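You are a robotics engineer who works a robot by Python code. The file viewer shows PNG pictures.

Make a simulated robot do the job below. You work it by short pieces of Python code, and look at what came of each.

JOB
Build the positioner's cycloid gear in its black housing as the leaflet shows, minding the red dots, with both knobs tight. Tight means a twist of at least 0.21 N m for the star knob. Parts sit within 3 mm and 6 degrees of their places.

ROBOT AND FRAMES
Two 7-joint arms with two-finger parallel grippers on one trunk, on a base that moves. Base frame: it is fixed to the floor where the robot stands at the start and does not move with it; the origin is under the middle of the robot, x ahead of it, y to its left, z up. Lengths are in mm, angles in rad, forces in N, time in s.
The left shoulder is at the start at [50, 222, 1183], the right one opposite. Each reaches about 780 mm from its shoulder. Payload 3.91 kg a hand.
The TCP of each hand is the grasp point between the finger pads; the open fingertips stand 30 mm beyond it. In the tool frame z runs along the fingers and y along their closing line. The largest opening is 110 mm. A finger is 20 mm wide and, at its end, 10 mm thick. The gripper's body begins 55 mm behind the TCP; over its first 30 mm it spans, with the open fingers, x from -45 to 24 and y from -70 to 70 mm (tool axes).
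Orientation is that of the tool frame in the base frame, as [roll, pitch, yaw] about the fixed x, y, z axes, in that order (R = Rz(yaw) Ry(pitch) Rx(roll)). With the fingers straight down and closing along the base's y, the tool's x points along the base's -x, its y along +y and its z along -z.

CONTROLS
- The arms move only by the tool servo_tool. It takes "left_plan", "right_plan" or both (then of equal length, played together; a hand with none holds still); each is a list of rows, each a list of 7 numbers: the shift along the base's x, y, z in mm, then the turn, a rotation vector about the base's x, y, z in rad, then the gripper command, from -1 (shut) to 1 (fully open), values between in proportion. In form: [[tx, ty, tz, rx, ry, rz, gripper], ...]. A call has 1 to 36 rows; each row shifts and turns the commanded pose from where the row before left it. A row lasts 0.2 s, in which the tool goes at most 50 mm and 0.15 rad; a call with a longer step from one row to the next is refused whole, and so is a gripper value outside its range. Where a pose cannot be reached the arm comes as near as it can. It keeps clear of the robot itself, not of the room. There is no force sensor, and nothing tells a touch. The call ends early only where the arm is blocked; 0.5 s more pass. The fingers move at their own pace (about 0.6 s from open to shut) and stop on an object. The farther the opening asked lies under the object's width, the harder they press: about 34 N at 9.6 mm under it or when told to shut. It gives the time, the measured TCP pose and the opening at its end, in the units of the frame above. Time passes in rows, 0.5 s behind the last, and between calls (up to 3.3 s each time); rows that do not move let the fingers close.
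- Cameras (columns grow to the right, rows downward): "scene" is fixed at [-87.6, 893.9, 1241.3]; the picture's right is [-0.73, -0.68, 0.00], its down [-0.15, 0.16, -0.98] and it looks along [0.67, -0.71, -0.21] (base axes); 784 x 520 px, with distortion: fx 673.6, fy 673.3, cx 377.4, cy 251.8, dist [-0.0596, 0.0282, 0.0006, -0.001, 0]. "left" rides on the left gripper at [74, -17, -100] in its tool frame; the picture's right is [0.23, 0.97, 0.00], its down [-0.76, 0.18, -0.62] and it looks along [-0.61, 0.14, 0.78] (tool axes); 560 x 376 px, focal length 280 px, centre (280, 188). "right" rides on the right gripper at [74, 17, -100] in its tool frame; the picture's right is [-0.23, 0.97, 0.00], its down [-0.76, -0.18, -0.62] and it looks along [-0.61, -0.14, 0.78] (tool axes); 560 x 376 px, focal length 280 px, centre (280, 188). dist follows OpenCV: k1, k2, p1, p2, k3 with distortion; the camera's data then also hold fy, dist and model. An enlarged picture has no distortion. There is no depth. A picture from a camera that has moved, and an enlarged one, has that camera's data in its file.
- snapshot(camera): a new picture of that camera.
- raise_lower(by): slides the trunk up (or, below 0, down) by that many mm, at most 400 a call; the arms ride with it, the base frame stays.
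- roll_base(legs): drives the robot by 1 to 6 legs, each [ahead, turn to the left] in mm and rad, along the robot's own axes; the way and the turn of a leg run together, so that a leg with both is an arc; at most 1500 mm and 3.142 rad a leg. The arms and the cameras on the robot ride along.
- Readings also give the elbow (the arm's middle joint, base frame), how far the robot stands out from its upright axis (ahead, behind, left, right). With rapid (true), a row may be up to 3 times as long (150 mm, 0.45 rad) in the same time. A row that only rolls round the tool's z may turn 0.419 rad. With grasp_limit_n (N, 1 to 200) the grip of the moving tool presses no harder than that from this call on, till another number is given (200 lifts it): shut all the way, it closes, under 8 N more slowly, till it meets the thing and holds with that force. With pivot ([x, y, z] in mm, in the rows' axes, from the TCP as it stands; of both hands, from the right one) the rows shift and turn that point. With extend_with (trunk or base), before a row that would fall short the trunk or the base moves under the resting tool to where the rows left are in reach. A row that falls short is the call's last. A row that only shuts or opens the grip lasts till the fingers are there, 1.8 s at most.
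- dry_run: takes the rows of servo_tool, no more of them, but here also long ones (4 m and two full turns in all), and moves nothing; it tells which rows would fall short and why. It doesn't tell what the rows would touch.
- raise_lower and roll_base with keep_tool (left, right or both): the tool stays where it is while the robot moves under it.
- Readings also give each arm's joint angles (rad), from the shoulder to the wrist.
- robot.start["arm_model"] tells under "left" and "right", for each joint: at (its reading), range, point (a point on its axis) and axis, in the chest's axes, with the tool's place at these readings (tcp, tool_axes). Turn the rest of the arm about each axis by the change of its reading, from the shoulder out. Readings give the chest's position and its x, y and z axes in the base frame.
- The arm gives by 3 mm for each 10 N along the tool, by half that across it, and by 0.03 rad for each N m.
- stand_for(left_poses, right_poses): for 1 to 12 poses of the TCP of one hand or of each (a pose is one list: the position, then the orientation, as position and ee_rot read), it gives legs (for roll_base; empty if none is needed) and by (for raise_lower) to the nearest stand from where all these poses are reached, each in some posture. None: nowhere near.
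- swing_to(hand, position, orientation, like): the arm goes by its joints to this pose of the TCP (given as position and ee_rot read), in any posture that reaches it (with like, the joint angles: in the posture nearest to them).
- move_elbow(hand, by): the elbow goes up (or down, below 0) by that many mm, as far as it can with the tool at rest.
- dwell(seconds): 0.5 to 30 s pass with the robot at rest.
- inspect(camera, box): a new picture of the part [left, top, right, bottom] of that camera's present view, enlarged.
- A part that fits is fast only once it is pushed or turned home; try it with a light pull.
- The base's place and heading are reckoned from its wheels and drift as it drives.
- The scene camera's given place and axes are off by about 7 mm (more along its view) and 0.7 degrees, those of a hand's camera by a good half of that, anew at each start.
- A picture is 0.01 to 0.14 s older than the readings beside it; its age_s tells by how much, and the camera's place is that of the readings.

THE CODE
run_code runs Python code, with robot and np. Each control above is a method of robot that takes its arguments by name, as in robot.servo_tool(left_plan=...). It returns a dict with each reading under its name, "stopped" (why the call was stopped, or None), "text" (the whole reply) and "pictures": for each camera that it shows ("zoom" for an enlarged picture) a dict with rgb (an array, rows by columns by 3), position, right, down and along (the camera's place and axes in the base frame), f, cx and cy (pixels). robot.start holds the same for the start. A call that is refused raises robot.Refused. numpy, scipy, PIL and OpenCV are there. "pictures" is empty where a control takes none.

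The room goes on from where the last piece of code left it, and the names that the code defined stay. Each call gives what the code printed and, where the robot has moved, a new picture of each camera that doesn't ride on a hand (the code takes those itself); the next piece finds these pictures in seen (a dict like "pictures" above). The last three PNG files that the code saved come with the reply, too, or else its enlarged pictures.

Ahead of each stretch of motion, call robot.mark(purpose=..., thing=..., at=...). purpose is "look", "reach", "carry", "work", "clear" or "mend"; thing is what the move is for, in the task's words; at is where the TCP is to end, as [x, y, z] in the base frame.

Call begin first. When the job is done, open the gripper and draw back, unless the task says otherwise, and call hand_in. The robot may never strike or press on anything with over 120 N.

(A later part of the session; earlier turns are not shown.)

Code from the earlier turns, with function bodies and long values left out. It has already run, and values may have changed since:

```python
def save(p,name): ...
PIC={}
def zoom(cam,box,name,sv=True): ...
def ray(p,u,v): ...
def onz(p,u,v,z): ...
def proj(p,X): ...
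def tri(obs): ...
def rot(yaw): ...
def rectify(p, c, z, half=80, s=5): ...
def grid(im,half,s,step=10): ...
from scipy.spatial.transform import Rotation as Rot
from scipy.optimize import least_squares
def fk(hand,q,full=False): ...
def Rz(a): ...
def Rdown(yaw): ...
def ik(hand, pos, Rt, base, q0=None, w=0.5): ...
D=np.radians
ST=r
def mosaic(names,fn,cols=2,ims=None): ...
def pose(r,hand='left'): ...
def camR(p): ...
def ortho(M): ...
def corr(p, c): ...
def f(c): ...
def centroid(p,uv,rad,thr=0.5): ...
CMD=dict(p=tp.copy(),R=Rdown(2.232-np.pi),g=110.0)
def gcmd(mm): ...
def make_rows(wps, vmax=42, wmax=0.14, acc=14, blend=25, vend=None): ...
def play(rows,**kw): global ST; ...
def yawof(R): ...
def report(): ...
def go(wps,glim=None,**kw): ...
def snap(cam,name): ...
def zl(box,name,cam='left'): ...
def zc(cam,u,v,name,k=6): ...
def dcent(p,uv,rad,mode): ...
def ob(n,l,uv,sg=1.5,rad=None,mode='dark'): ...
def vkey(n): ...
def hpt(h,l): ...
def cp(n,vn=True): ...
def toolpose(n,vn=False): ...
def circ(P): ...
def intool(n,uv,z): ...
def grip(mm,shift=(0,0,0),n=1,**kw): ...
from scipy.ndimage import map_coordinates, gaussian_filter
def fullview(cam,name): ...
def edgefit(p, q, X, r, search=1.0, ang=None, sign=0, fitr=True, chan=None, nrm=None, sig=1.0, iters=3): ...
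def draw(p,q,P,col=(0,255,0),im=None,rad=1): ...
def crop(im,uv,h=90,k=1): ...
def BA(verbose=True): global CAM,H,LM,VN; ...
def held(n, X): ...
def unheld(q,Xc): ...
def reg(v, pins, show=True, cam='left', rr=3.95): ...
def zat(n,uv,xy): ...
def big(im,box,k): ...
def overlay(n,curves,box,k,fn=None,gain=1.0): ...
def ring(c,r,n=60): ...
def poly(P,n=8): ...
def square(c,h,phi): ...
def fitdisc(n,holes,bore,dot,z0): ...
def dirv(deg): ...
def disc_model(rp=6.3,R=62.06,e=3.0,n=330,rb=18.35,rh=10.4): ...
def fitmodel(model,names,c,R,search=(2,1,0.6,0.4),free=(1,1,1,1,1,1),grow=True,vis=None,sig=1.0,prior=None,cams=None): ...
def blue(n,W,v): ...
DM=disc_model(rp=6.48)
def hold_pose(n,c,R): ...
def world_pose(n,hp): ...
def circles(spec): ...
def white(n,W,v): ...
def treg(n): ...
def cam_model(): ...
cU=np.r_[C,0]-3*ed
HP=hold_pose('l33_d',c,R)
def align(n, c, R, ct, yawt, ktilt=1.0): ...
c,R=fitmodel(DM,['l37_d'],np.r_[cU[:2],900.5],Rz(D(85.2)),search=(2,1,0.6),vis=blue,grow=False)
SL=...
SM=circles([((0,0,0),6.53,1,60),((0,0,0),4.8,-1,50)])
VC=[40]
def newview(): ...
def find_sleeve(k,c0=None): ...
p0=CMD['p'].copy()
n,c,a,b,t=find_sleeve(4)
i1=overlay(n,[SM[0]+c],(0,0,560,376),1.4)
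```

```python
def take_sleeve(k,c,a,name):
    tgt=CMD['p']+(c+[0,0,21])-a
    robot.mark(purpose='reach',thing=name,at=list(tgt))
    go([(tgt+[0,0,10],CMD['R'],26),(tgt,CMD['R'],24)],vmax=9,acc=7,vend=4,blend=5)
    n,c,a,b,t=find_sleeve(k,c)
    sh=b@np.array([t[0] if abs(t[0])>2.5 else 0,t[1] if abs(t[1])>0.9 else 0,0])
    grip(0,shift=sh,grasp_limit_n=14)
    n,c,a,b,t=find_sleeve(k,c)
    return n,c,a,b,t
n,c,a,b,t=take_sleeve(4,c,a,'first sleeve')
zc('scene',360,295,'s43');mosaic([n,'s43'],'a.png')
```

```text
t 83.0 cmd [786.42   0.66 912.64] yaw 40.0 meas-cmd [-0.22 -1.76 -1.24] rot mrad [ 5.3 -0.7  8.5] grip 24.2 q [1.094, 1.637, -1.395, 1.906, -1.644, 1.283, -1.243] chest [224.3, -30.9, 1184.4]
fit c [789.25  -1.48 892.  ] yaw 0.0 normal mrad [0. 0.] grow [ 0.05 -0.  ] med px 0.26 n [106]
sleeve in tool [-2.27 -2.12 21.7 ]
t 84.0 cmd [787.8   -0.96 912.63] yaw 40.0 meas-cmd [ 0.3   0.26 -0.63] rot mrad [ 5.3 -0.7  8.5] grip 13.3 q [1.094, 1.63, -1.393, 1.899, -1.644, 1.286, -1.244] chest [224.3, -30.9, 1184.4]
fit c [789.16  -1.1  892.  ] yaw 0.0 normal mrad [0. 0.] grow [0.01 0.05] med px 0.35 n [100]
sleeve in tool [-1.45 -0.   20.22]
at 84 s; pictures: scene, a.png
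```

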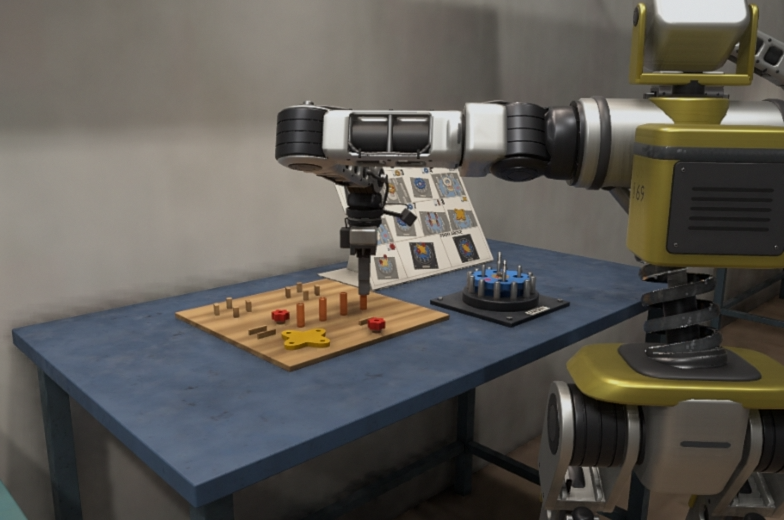

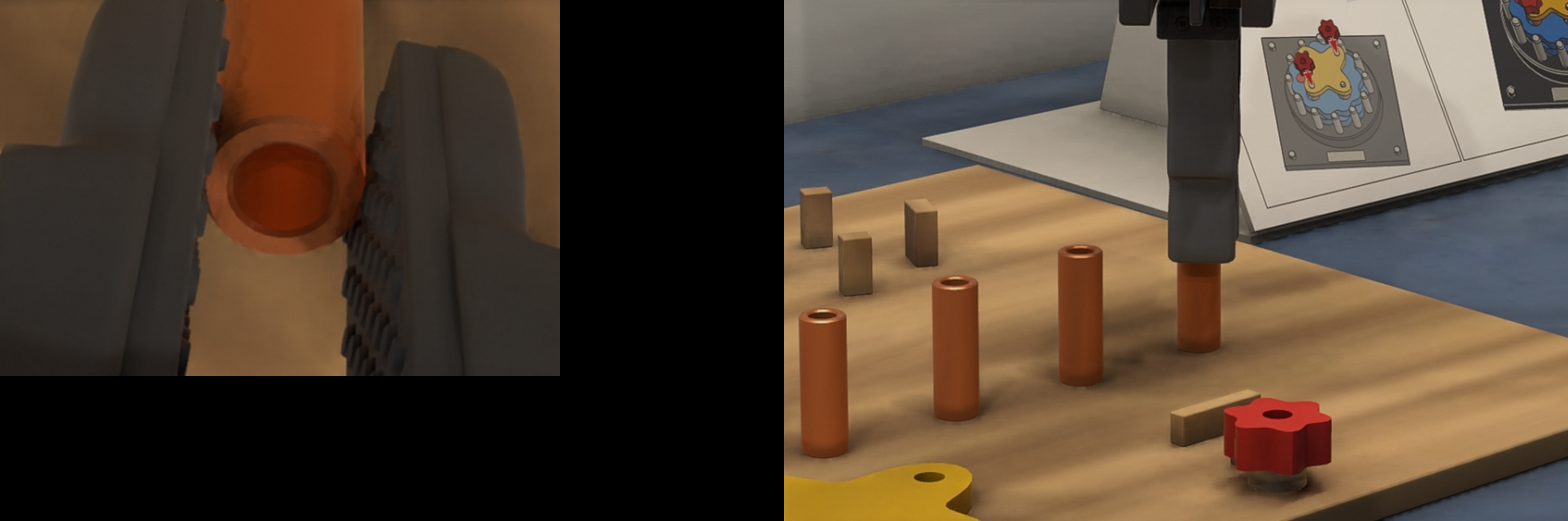

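```python
def sleeve_model():
    P,N,G=circles([((0,0,0),6.53,1,60),((0,0,0),4.8,-1,50),((0,0,-41.5),7.0,1,60)]);return P,N,G
SM2=sleeve_model()
def visible_pins(v,extra=[]):
    out=[];a,b=toolpose(v);q=cp(v);o=b.T@(q['position']-a);g=CMD['g'] if CMD['g']>1 else ST['left_grip_width']
    w=ST['left_grip_width']/2
    for l in [('ring',k) for k in range(12)]+extra:
        X=hpt(H,l);uv=proj(q,X)
        if not(10<uv[0]<550 and 8<uv[1]<366): continue
        ok=True
        for dx in [(0,0),(5,0),(-5,0),(0,5),(0,-5)]:
            t=b.T@(X+[*dx,0]-a);P=o+(t-o)*np.linspace(0,1,200)[:,None]
            fing=(abs(P[:,0])<11)&(abs(P[:,1])>w-1)&(abs(P[:,1])<w+17)&(P[:,2]<31)&(P[:,2]>-56)
            body=(P[:,0]<25)&(P[:,0]>-45)&(abs(P[:,1])<70)&(P[:,2]<-54)
            part=(np.hypot(P[:,0],P[:,1])<HELD[0])&(P[:,2]>HELD[1])&(P[:,2]<HELD[2])
            Wp=P@b.T+a;st=np.zeros(len(P),bool)
            for k in range(4):
                if l==('in',k): continue
                Y=hpt(H,('in',k));st|=(np.linalg.norm(Wp[:,:2]-Y[:2],axis=1)<(7.5 if k in DONE else 4.5))&(Wp[:,2]<Y[2])
            if (fing|body|part|st).any(): ok=False
        if ok: out.append(l)
    return out
DONE=set();HELD=(10,20,64)
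def measure_sleeve(k,tz=21.0,show=True):
    v=newview();pins=visible_pins(v);reg(v,pins,show=False)
    n=v+'_s';a,b=treg(v);zc('left',*proj(cp(v),a+b@[0,0,38]),n,4.5)
    def vis(n_,W,vv):
        m=np.ones(len(W),bool);tx=(W-W[110:].mean(0))@b[:,0];m[110:]=tx[110:]>2.5;return m
    X,r,e,_=edgefit(PIC[n],cp(n),a+b@[TS[0],0,tz],4.7,2.0,sign=1,fitr=False,chan=(1,0.5,0),iters=4)
    c,R=fitmodel(SM2,[n],X,Rot.from_rotvec(np.cross([0,0,1],-b[:,2])).as_matrix(),search=(1.0,0.7,0.5),free=(1,1,0,1,1,0),grow=False,vis=vis)
    bot=c-42*R[:,2];pin=hpt(H,('in',k));print('top',c.round(2),'bottom',bot.round(2),'pin',pin.round(2),'offset',(bot-pin).round(2))
    s='s'+v[1:];zc('scene',*proj(cp('s_full'),bot+[0,0,10])+np.array([3,-2]),s);u=proj(cp(s),bot).astype(int)
    if show:
        i1=overlay(n,[SM2[0]@R.T+c],(0,0,560,376),1.4)
        i2=overlay(s,[ring(bot,7,30),ring(c,7,30),ring(pin,2.3,12)],(u[0]-70,max(u[1]-140,0),u[0]+70,u[1]+35),3.2,gain=1.3)
        mosaic(None,'a.png',2,[i1,i2])
    return v,c,R,bot,pin
def carry_sleeve(k,yaw,t,name):
    global TS
    TS=t;pin=hpt(H,('in',k));Rt=Rdown(D(yaw));tgt=pin-Rt@[t[0],0,21+42]+[0,0,5.5]
    robot.mark(purpose='carry',thing=name,at=list(tgt+[0,0,-(pin[2]+5.5-871.3)]))
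    p0=CMD['p'].copy();zt=max(1022,tgt[2]+22)
    go([(p0+[0,0,65],CMD['R']),(np.r_[p0[:2]*0.7+tgt[:2]*0.3,zt],yawof(CMD['R'])*0.7+yaw*0.3),(np.r_[tgt[:2],zt+6],yaw),(tgt,yaw)],blend=24,vend=6)
carry_sleeve(0,40,np.array([-1.8,0,21]),'first sleeve')
v,c,R,bot,pin=measure_sleeve(0)
```

```text
t 86.9 cmd [ 652.7  -206.96  991.58] yaw 40.0 meas-cmd [ 1.9  -2.14 -0.98] rot mrad [ 5.3 -0.7  8.5] grip 13.0 q [1.335, 0.972, -1.288, 1.979, -1.656, 1.709, -0.543] chest [224.5, -31.1, 1183.3]
reg l44 [ 0.91 -0.07 -0.38] [-0.   0.4 -0.5] res px {'r0': [0.3, 0.2], 'r3': [-0.2, 0.7], 'r4': [-0.4, -0.3], 'r5': [0.3, -1.2], 'r11': [0.1, 0.5]}
fit c [ 654.72 -207.19  970.55] yaw -0.0 normal mrad [2.9 4.4] grow [0. 0. 0.] med px 0.48 n [119]
top [ 654.72 -207.19  970.55] bottom [ 654.6  -207.38  928.55] pin [ 654.07 -205.8   923.08] offset [ 0.52 -1.57  5.48]
at 87 s; pictures: scene, a.png
```

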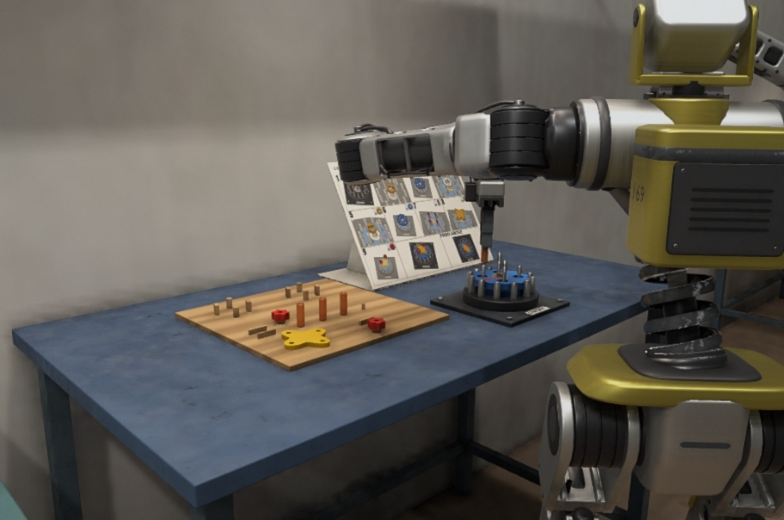

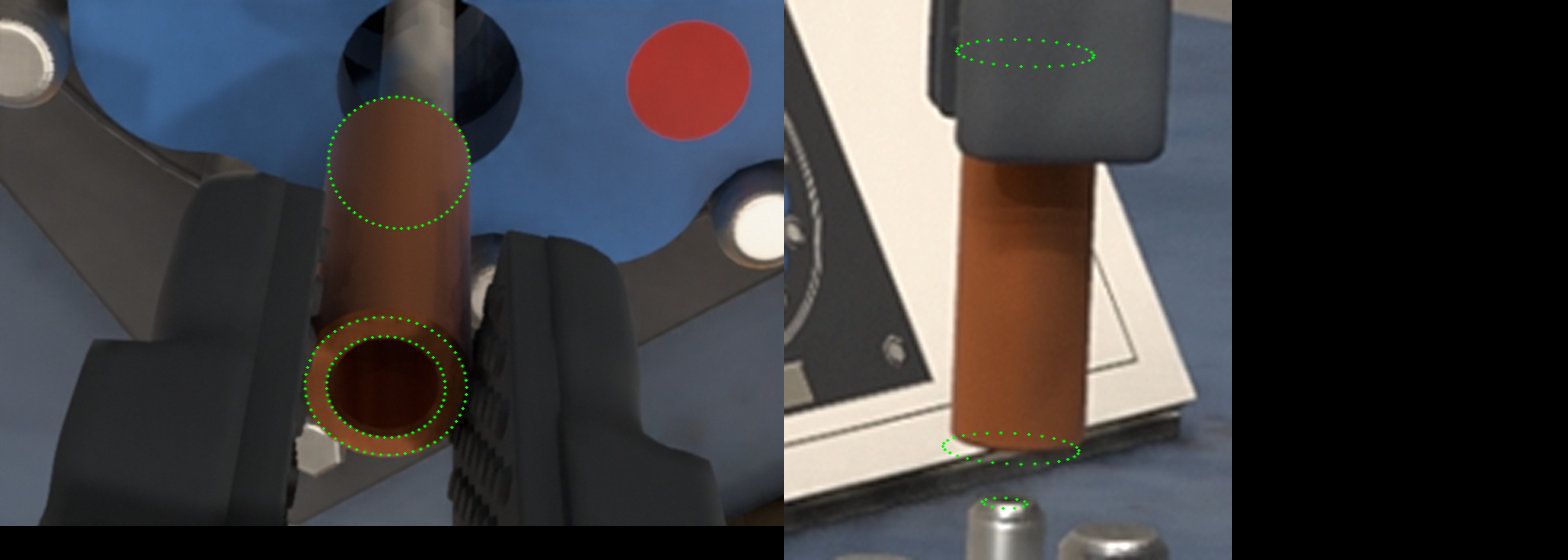

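```python
def fit_bottom(n,s,bot):
    qh,qs=cp(n),cp(s);ah=np.arctan2(*(qh['position']-bot)[1::-1]);as_=np.arctan2(*(qs['position']-bot)[1::-1])
    def arc(a0,half,r,z,m): a=a0+D(np.linspace(-half,half,m));d=np.c_[np.cos(a),np.sin(a),0*a];return r*d+[0,0,z],d
    P1,N1=arc(ah,80,7,0.5,40);P2,N2=arc(as_,50,6.5,0,24)
    lat=np.array([-np.sin(as_),np.cos(as_),0]);zz=np.linspace(1.5,8,8)
    P3=np.concatenate([np.outer(zz,[0,0,1])+7*lat,np.outer(zz,[0,0,1])-7*lat])
    # measure
    def meas(nm,P,Nd,c,sr):
        a=gaussian_filter(np.asarray(PIC[nm]['rgb']).astype(float),(1,1,0));q=cp(nm);ts=np.linspace(-sr,sr,41)
        uv=proj(q,(P+c)[:,None,:]+Nd[:,None,:]*ts[None,:,None]);v=np.stack([map_coordinates(a[...,k],[uv[...,1]-.5,uv[...,0]-.5],order=1,mode='nearest') for k in range(3)],-1)
        g=(v[...,0]-v[...,2])/(v.sum(-1)+30);d=-np.gradient(g,axis=1);k=d.argmax(1);return uv[np.arange(len(k)),k]
    sets=[(n,P1,N1),(s,P2,np.tile([0,0,-1.],(len(P2),1))),(s,P3,np.concatenate([np.tile(lat,(8,1)),np.tile(-lat,(8,1))]))]
    c=bot.copy()
    for sr in (2.5,1.2,0.8):
        M=[meas(nm,P,Nd,c,sr) for nm,P,Nd in sets]
        def f(x):
            o=[]
            for (nm,P,Nd),m in zip(sets,M):
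                q=cp(nm);u=proj(q,P+x);dn=proj(q,P+x+0.1*Nd)-u;l=np.linalg.norm(dn,axis=1);o.append(((u-m)*dn).sum(1)/l/(l*10))
            return np.concatenate(o)
        r=least_squares(f,c,loss='cauchy',f_scale=0.15);c=r.x
    return c,np.median(abs(r.fun))
def measure_sleeve(k,show=True):
    v=newview();pins=visible_pins(v);reg(v,pins,show=False)
    n=v+'_s';a,b=treg(v);zc('left',*proj(cp(v),a+b@[0,0,45]),n,4.5)
    bot=a+b@[TS[0],0,62];pin=hpt(H,('in',k))
    s='s'+v[1:];zc('scene',*proj(cp('s_full'),bot+[0,0,10])+np.array([3,-2]),s)
    bot,e=fit_bottom(n,s,bot);u=proj(cp(s),bot).astype(int)
    print('bottom',bot.round(2),'err',round(e,2),'in tool',(b.T@(bot-a)).round(2),'offset',(bot-pin).round(2))
    if show:
        i1=overlay(n,[ring(bot+[0,0,.5],7,40)],(0,0,560,376),1.2)
        i2=overlay(s,[ring(bot,6.5,30),ring(pin,2.3,12)],(u[0]-70,max(u[1]-100,0),u[0]+70,u[1]+40),3.2,gain=1.3)
        mosaic(None,'a.png',2,[i1,i2])
    return v,bot,pin,hold_pose(v,bot,np.eye(3))
v,bot,pin,HS=measure_sleeve(0)
```

```text
reg l45 [ 0.91 -0.07 -0.38] [-0.   0.4 -0.5] res px {'r0': [0.3, 0.2], 'r3': [-0.2, 0.6], 'r4': [-0.4, -0.3], 'r5': [0.3, -1.2], 'r11': [0.1, 0.5]}
bottom [ 654.2  -207.73  929.7 ] err 0.15 in tool [-1.02 -0.15 61.85] offset [ 0.13 -1.92  6.62]
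at 87 s; pictures: a.png
```

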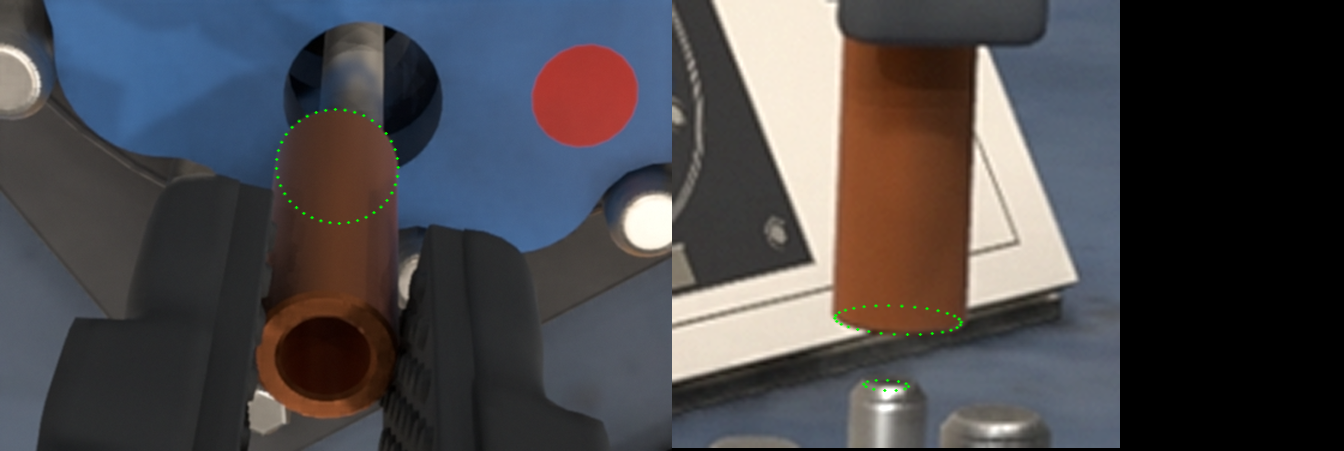

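```python
def rowsz(lst): return [[float(x),float(y),float(z),0,0,0,-1] for x,y,z in lst]
def onto_pin(bot,pin,zend=904):
    d=pin-bot;h=-d[2]
    lst=[(d[0]*0.6,d[1]*0.6,-(h-1.5)*0.5),(d[0]*0.4,d[1]*0.4,-(h-1.5)*0.5),(0,0,-2),(0,0,-2.5)]
    rest=pin[2]-3-zend;m=int(np.ceil(rest/8));w=np.ones(m+1);w[-1]=0.5;lst+=[(0,0,-rest*x/w.sum()) for x in w]
    play(rowsz(lst))
def check_sleeve(HS,pin):
    v=newview();reg(v,visible_pins(v),show=False);bot,_=world_pose(v,HS);print('bottom (if no slip)',bot.round(2),'offset',(bot-pin).round(2))
    n=v+'_s';a,b=treg(v);zc('left',*proj(cp(v),a+b@[0,0,45]),n,4.5);s='s'+v[1:];zc('scene',500,272,s)
    i1=overlay(n,[ring(bot+[0,0,.5],7,40),ring(bot-41.5*b[:,2],6.5,40)],(0,0,560,376),1.385)
    mosaic(None,'a.png',2,[i1,np.asarray(PIC[s]['rgb'])]);return bot
onto_pin(bot,pin)
bot=check_sleeve(HS,pin)
```

```text
t 88.8 cmd [ 652.57 -205.04  965.88] yaw 40.0 meas-cmd [-0.77 -0.96  0.42] rot mrad [ 5.3 -0.7  8.5] grip 13.0 q [1.283, 0.981, -1.312, 1.984, -1.707, 1.655, -0.546] chest [224.4, -31.2, 1183.3]
reg l46 [ 0.75 -0.77  0.98] [-0.   0.4 -1. ] res px {'r0': [0.4, 0.5], 'r3': [0.0, 0.5], 'r4': [-0.7, -0.3], 'r5': [0.2, -1.5], 'r11': [0.2, 0.5]}
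bottom (if no slip) [ 653.61 -205.57  904.57] offset [ -0.47   0.24 -18.51]
at 89 s; pictures: scene, a.png
```

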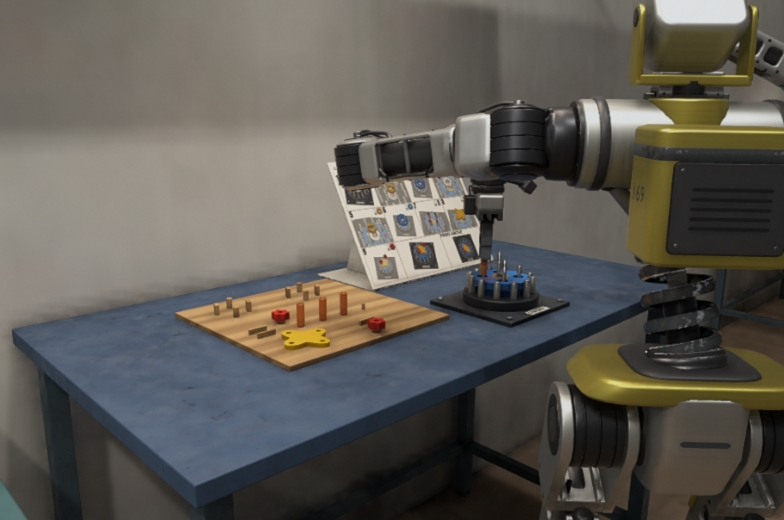

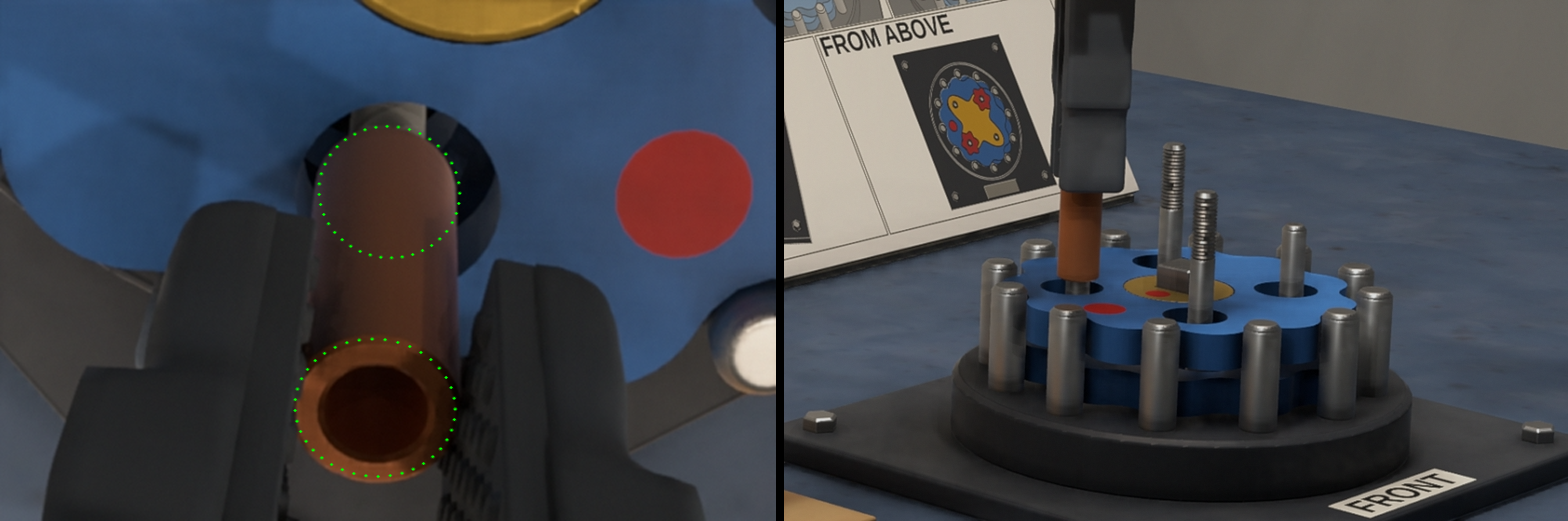

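```python
def through(bot,pin):
    d=pin-bot;h=bot[2]-871.4
    lst=[(d[0]*0.7,d[1]*0.7+0.15,-(bot[2]-902.3)),(0,0,-3),(0,0,-6),(0,-0.4,-6),(0,0,-2.5),(0,0,-3),(0,0.2,-6),(0,0,-3),(0,0,-1.4)]
    play(rowsz(lst))
through(bot,pin)
bot=check_sleeve(HS,pin)
```

```text
t 90.9 cmd [ 652.89 -205.26  932.71] yaw 40.0 meas-cmd [ 0.11 -2.04  1.39] rot mrad [ 4.6 -1.4  8.5] grip 13.0 q [1.22, 0.976, -1.346, 1.969, -1.775, 1.587, -0.557] chest [224.5, -31.2, 1183.3]
reg l47 [-0.55  0.25 -0.98] [ 0.1  0.2 -0.8] res px {'r0': [0.3, -0.1], 'r3': [-1.1, -0.1], 'r5': [0.6, -0.7], 'r11': [-0.1, 1.1]}
bottom (if no slip) [ 653.79 -205.62  871.8 ] offset [ -0.28   0.18 -51.28]
at 91 s; pictures: scene, a.png
```

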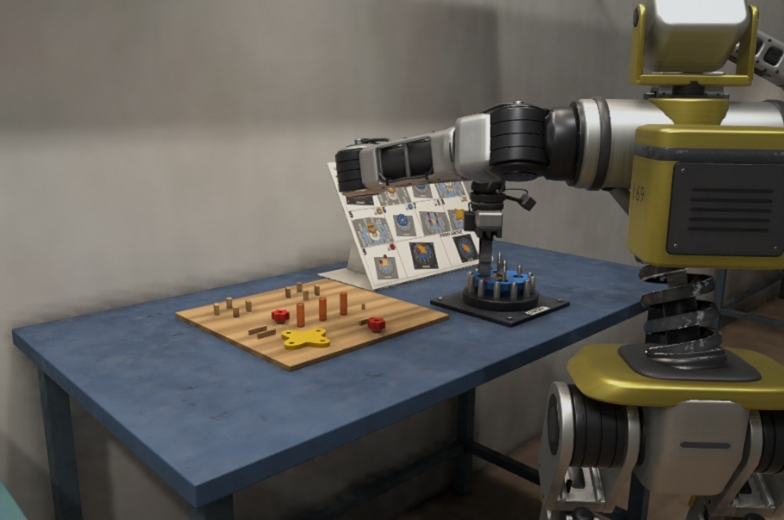

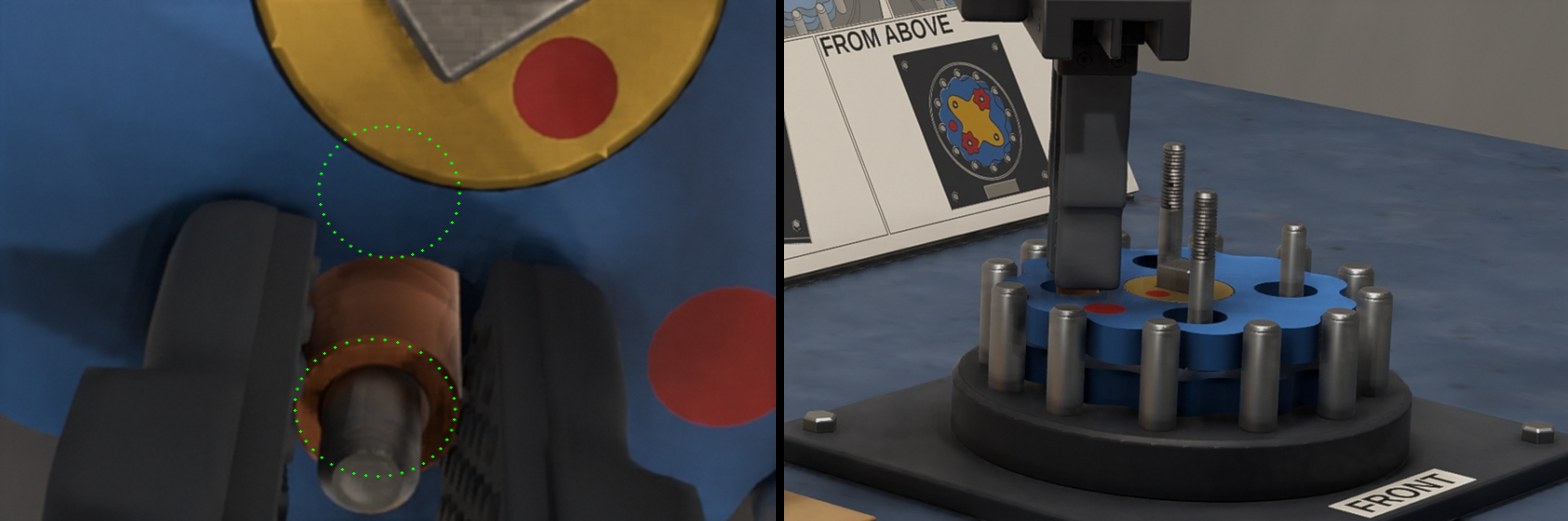

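```python
def next_sleeve(k,yaw,name,prev):
    p0=CMD['p'].copy();y0=yawof(CMD['R'])
    robot.mark(purpose='clear',thing=prev,at=list(p0+[0,0,60]))
    grip(23)
    robot.mark(purpose='reach',thing=name,at=list(SL[k]+[0,0,42]))
    go([(np.r_[p0[:2],1008],y0,24),(SL[k]+[-18,-28,98],yaw,28),(SL[k]+[0,0,68],yaw,28),(SL[k]+[0,0,42],yaw,28)],blend=28,vend=7)
    return find_sleeve(k)
DONE.add(0)
n,c,a,b,t=next_sleeve(3,40,'second sleeve','first sleeve')
zc('scene',500,280,'s48')
n,c,a,b,t=take_sleeve(3,c,a,'second sleeve')
mosaic([n,'s48'],'a.png')
```

```text
t 91.5 cmd [ 652.89 -205.26  932.71] yaw 40.0 meas-cmd [-0.19 -1.74  1.09] rot mrad [ 4.6 -1.4  8.5] grip 22.9 q [1.218, 0.977, -1.346, 1.97, -1.778, 1.587, -0.555] chest [224.4, -31.1, 1183.3]
t 94.5 cmd [792.3  48.6 934. ] yaw 40.0 meas-cmd [-0.7  0.8 -0.2] rot mrad [ 0.7 -3.3  5.5] grip 27.9 q [1.155, 1.796, -1.433, 1.929, -1.583, 1.286, -1.386] chest [224.5, -31.1, 1183.2]
fit c [791.82  49.49 892.  ] yaw 0.0 normal mrad [0. 0.] grow [-0.01  0.02] med px 0.2 n [102]
sleeve in tool [-0.18 -0.19 41.99]
t 96.1 cmd [792.68  48.54 913.01] yaw 40.0 meas-cmd [0.42 0.66 0.09] rot mrad [ 0.7 -3.3  3.5] grip 24.1 q [1.124, 1.773, -1.468, 1.908, -1.602, 1.223, -1.384] chest [224.4, -31.1, 1183.2]
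fit c [792.38  47.82 892.  ] yaw 0.0 normal mrad [0. 0.] grow [0.08 0.05] med px 0.4 n [100]
sleeve in tool [ 0.58  0.51 22.21]
t 97.1 cmd [792.68  48.54 913.01] yaw 40.0 meas-cmd [0.32 0.76 0.09] rot mrad [ 0.7 -3.3  3.5] grip 13.2 q [1.124, 1.773, -1.468, 1.908, -1.602, 1.225, -1.384] chest [224.4, -31.1, 1183.2]
fit c [792.55  47.49 892.  ] yaw 0.0 normal mrad [0. 0.] grow [0.21 0.  ] med px 0.44 n [98]
sleeve in tool [ 0.65 -0.03 22.22]
at 97 s; pictures: scene, a.png
```

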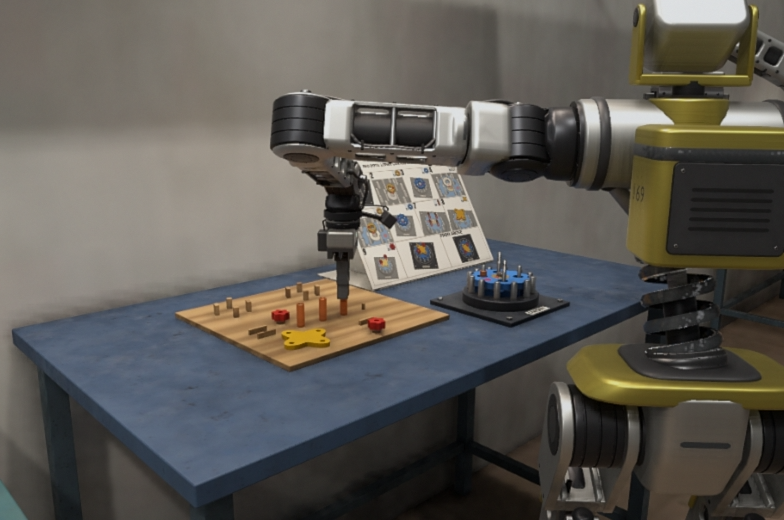

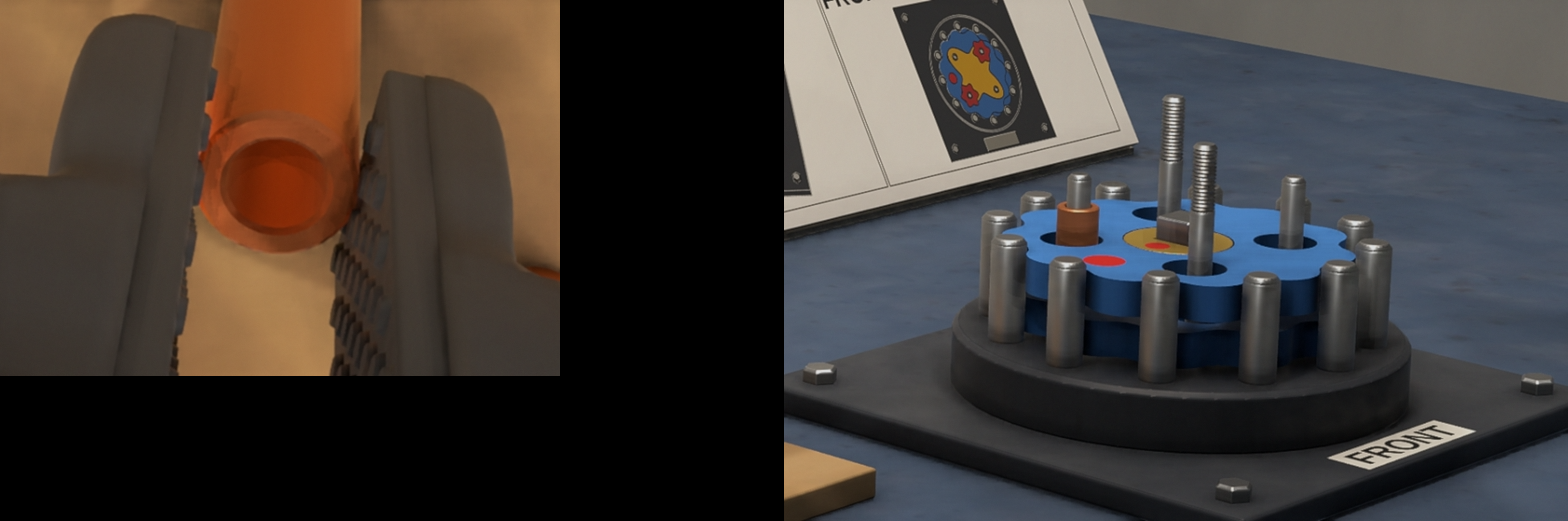

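```python
carry_sleeve(2,40,np.array([1.0,0,21.5]),'second sleeve')
v,bot,pin,HS=measure_sleeve(2)
```

```text
t 100.5 cmd [ 600.62 -251.04  991.58] yaw 40.0 meas-cmd [-1.52  0.14  0.62] rot mrad [ 0.7 -3.3  3.5] grip 13.0 q [1.344, 0.77, -1.302, 1.963, -1.682, 1.735, -0.365] chest [224.4, -31.1, 1183.4]
reg l51 [ 0.11 -1.04 -1.46] [ 0.4  0.4 -0.8] res px {'r2': [0.6, -0.8], 'r5': [0.3, 0.1], 'r6': [0.2, -0.5], 'r7': [0.1, -0.4], 'r8': [-0.2, 0.4], 'r9': [-0.7, 0.3], 'r10': [-0.3, 0.4], 'r11': [0.2, 0.1]}
bottom [ 597.76 -251.15  928.3 ] err 0.11 in tool [ 1.66  0.42 62.74] offset [-2.09  0.53  5.22]
at 101 s; pictures: scene, a.png
```

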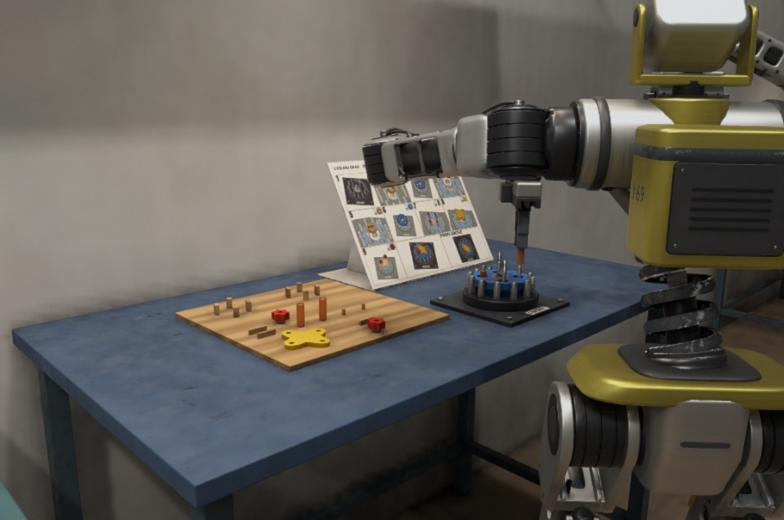

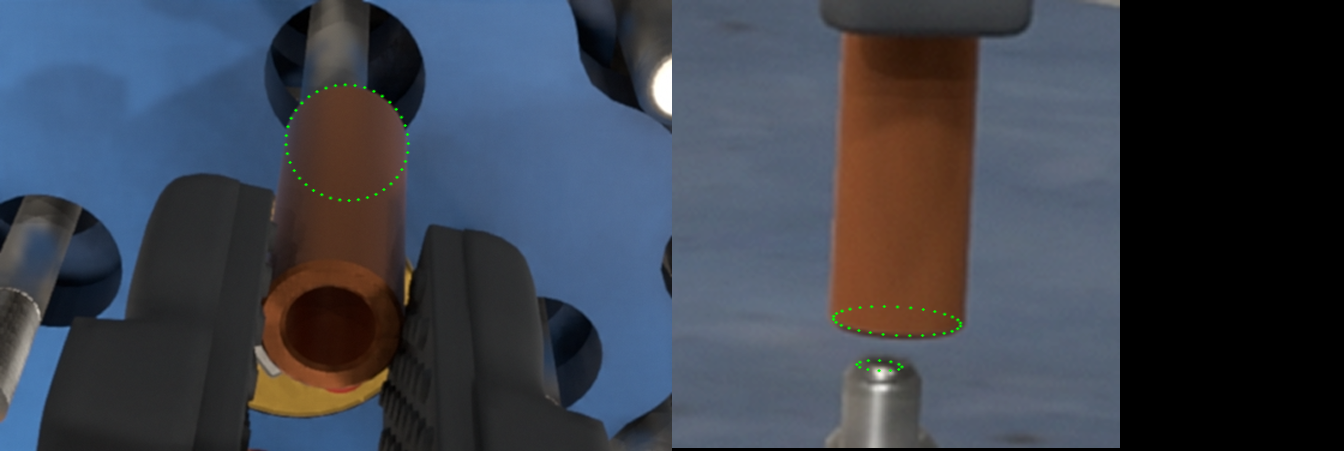

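```python
onto_pin(bot,pin)
bot=check_sleeve(HS,pin)
```

```text
t 102.4 cmd [ 602.71 -251.57  967.28] yaw 40.0 meas-cmd [-0.71  0.57  1.82] rot mrad [ 0.8 -1.9  4.5] grip 13.0 q [1.304, 0.775, -1.326, 1.948, -1.728, 1.695, -0.387] chest [224.1, -30.9, 1183.4]
reg l52 [ 0.09  0.49 -0.27] [-0.   0.1 -0.7] res px {'r5': [-0.1, -0.3], 'r6': [0.2, -0.5], 'r7': [-0.2, -0.5], 'r8': [0.5, 0.5], 'r9': [-0.3, 0.2], 'r10': [-0.2, 0.3], 'r11': [0.1, 0.4]}
bottom (if no slip) [ 600.67 -251.37  906.87] offset [  0.82   0.31 -16.21]
at 102 s; pictures: scene, a.png
```

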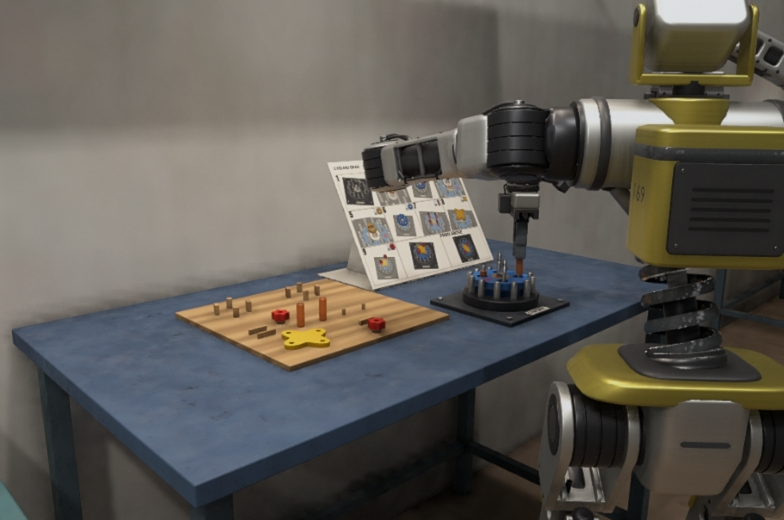

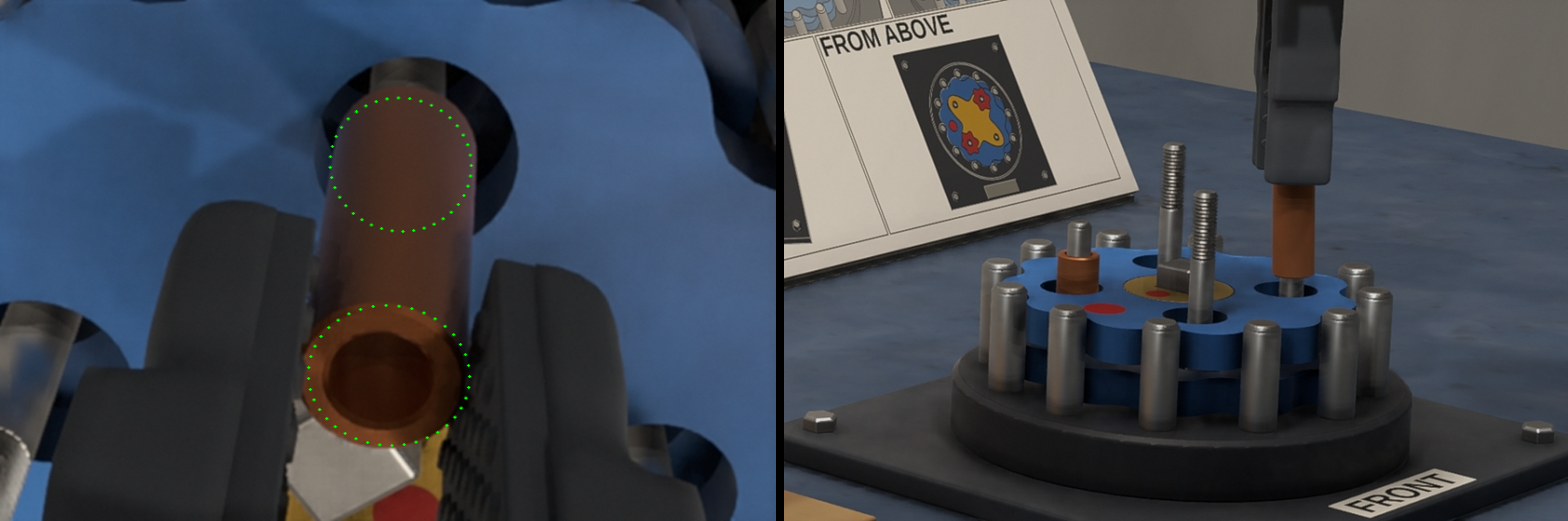

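```python
play(rowsz([(-1.2,-0.6,0),(0,0,-2),(0,0,-3),(0,0,-6),(0,-0.3,-6),(0,0,-2.5),(0,0,-3),(0,0.2,-6),(0,0,-3),(0,0,-1.4)]))
bot=check_sleeve(HS,pin)
```

```text
t 104.7 cmd [ 601.51 -252.27  934.38] yaw 40.0 meas-cmd [-0.31  1.37  1.12] rot mrad [ 0.1 -2.6  4.5] grip 13.0 q [1.241, 0.77, -1.367, 1.934, -1.801, 1.628, -0.394] chest [224.3, -30.9, 1183.4]
reg l53 [0.25 0.64 0.14] [-0.   0.4  0.4] res px {'r5': [0.3, 0.4], 'r6': [0.4, 0.3], 'r7': [-0.4, -0.0], 'r8': [-0.3, 0.3], 'r9': [-0.6, 0.3], 'r10': [0.3, -7.2], 'r11': [0.5, 0.2]}
bottom (if no slip) [ 599.48 -251.81  871.37] offset [ -0.37  -0.13 -51.71]
at 105 s; pictures: scene, a.png
```

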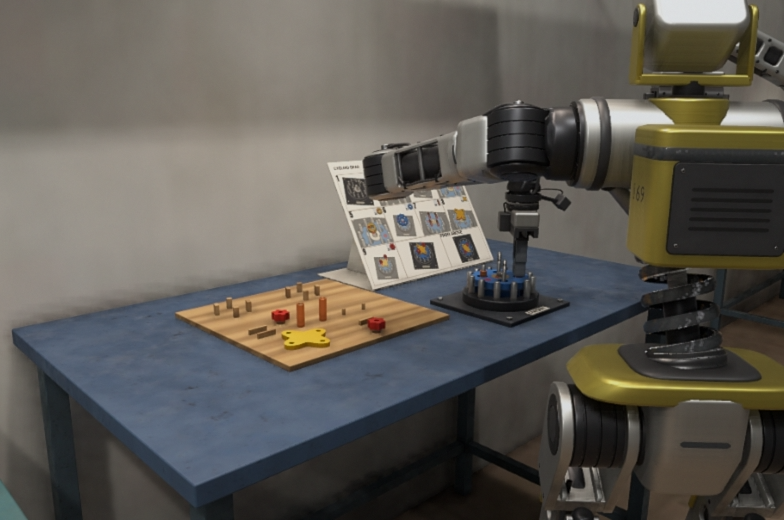

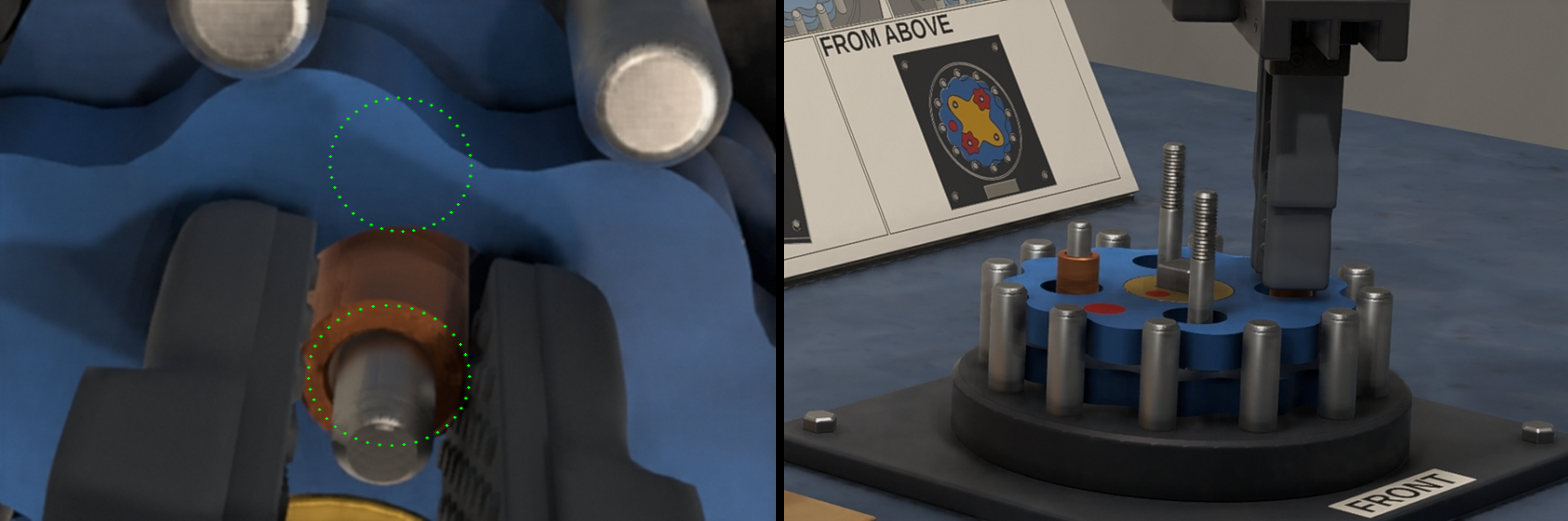

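```python
DONE.add(2)
n,c,a,b,t=next_sleeve(2,10,'third sleeve','second sleeve')
zc('scene',500,280,'s54')
n,c,a,b,t=take_sleeve(2,c,a,'third sleeve')
mosaic([n,'s54'],'a.png')
```

```text
t 105.3 cmd [ 601.51 -252.27  934.38] yaw 40.0 meas-cmd [ 0.69  1.37 -0.38] rot mrad [ 0.8 -1.9  6.5] grip 23.3 q [1.241, 0.768, -1.367, 1.929, -1.801, 1.628, -0.398] chest [224.4, -31.1, 1183.3]
t 109.0 cmd [795.8  98.8 934. ] yaw 10.0 meas-cmd [ 0.8 -0.3  0.8] rot mrad [-0.7  1.9 -0.9] grip 27.7 q [1.187, 1.909, -1.508, 1.897, -1.543, 1.248, -2.068] chest [222.7, -30.8, 1184.6]
fit c [795.93  99.36 892.  ] yaw 0.0 normal mrad [0. 0.] grow [0.33 0.02] med px 0.74 n [98]
sleeve in tool [ 0.61  0.22 42.63]
t 110.1 cmd [795.01  99.02 912.38] yaw 10.0 meas-cmd [ 0.59 -0.82  0.82] rot mrad [7.7 0.3 0.1] grip 24.1 q [1.157, 1.888, -1.555, 1.888, -1.571, 1.178, -2.051] chest [222.7, -30.8, 1184.6]
fit c [795.29 100.19 892.  ] yaw 0.0 normal mrad [0. 0.] grow [-0.06  0.01] med px 1.38 n [54]
sleeve in tool [-0.4   1.4  21.85]
t 111.6 cmd [794.77 100.4  912.39] yaw 10.0 meas-cmd [ 0.43 -1.2   0.71] rot mrad [ 2.1 -2.7  0.1] grip 12.6 q [1.157, 1.89, -1.555, 1.887, -1.569, 1.173, -2.056] chest [222.7, -30.8, 1184.6]
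fit c [796.09 100.08 892.  ] yaw 0.0 normal mrad [0. 0.] grow [0.11 0.12] med px 0.78 n [83]
sleeve in tool [-0.07  0.33 22.2 ]
at 112 s; pictures: scene, a.png
```

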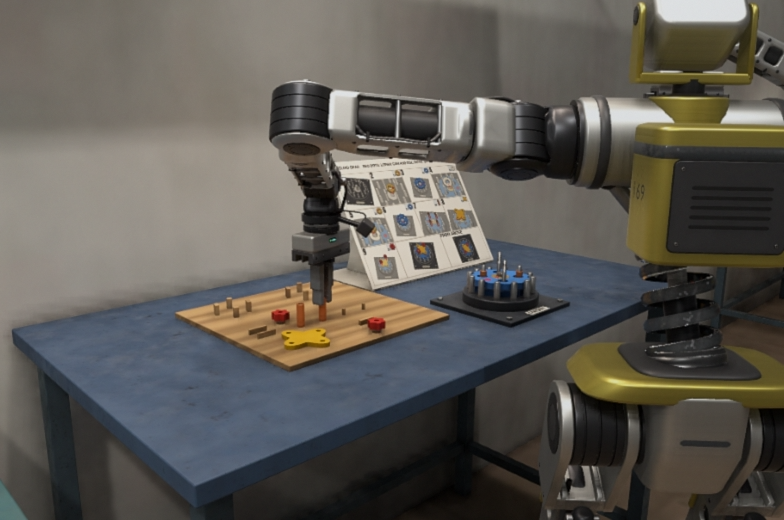

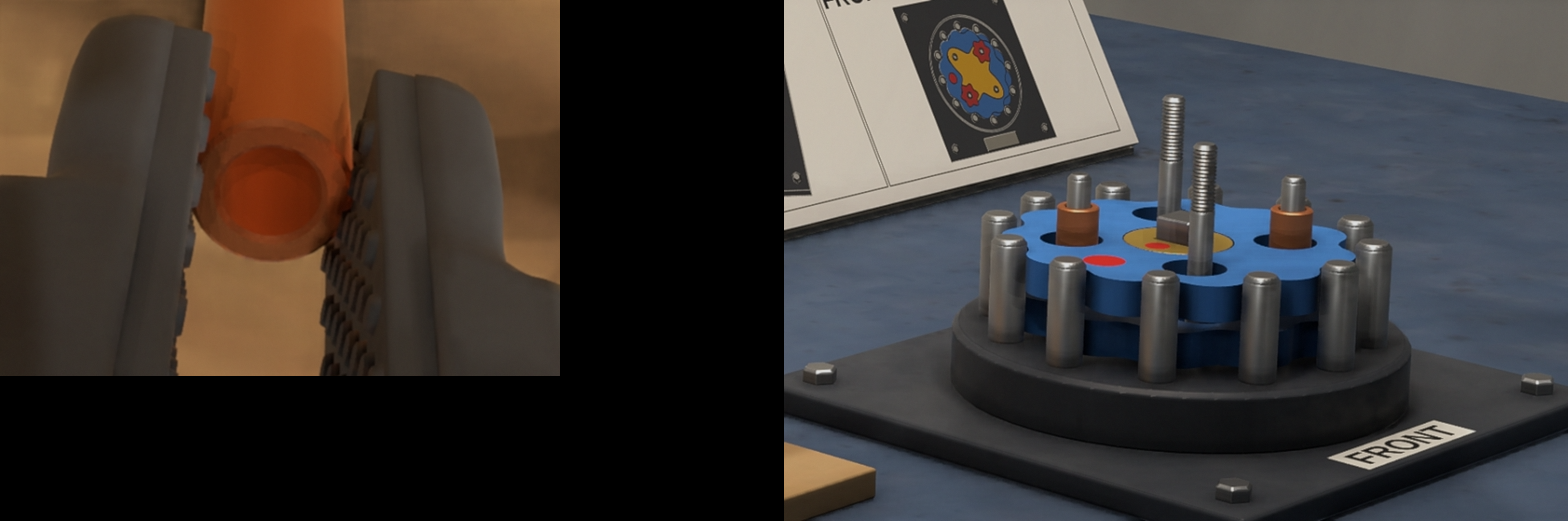

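```python
carry_sleeve(3,-50,np.array([0.3,0,21.5]),'third sleeve')
v,bot,pin,HS=measure_sleeve(3)
```

```text
t 115.3 cmd [ 650.09 -256.09 1010.75] yaw -50.0 meas-cmd [-0.59  1.19 -0.75] rot mrad [-0.6 -3.9 -0.9] grip 12.6 q [1.417, 0.815, -1.316, 1.827, -1.641, 1.735, -2.108] chest [222.7, -30.6, 1182.9]
reg l57 [-1.1  -0.92 -0.38] [ 0.2 -0.  -0.3] res px {'r0': [0.4, -0.5], 'r1': [-0.0, -0.3], 'r2': [-0.1, 0.3], 'r8': [-0.4, 0.2], 'r9': [0.1, 0.1]}
bottom [ 648.29 -256.51  947.51] err 0.08 in tool [ 0.19 -0.69 62.66] offset [-1.61 -0.65  5.26]
at 115 s; pictures: scene, a.png
```

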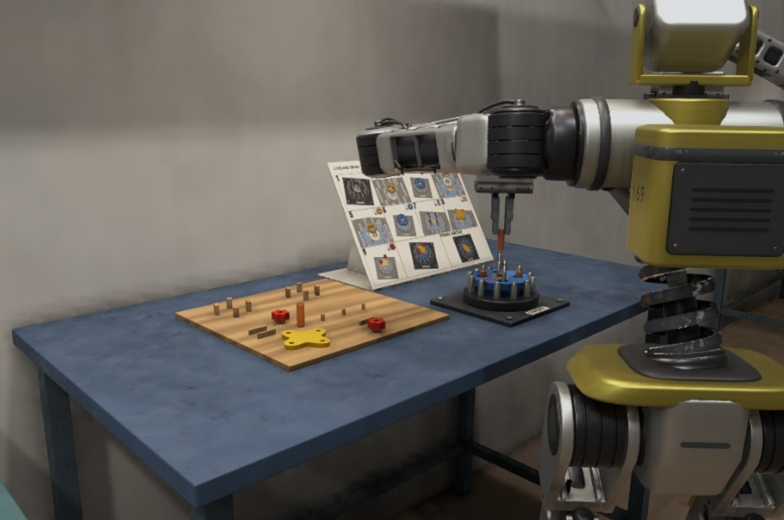

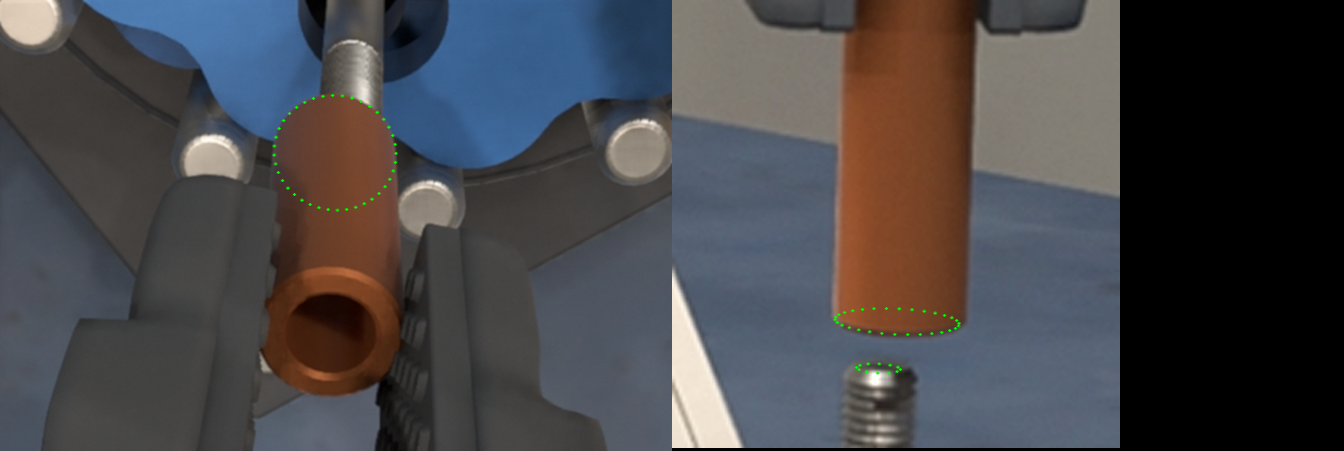

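```python
onto_pin(bot,pin,zend=922)
bot=check_sleeve(HS,pin)
```

```text
t 117.2 cmd [ 651.7  -255.44  985.24] yaw -50.0 meas-cmd [-0.3  -0.96  0.76] rot mrad [-1.1 -0.2 -0.9] grip 12.6 q [1.37, 0.824, -1.337, 1.822, -1.681, 1.686, -2.126] chest [222.4, -30.6, 1182.9]
reg l58 [0.46 0.02 0.19] [ 0.   0.  -0.1] res px {'r0': [0.9, 0.5], 'r1': [-9.7, -4.3], 'r2': [1.0, 0.8], 'r8': [-0.2, -0.1], 'r9': [0.1, 0.2]}
bottom (if no slip) [ 650.43 -255.96  922.56] offset [  0.53  -0.11 -19.69]
at 117 s; pictures: scene, a.png
```

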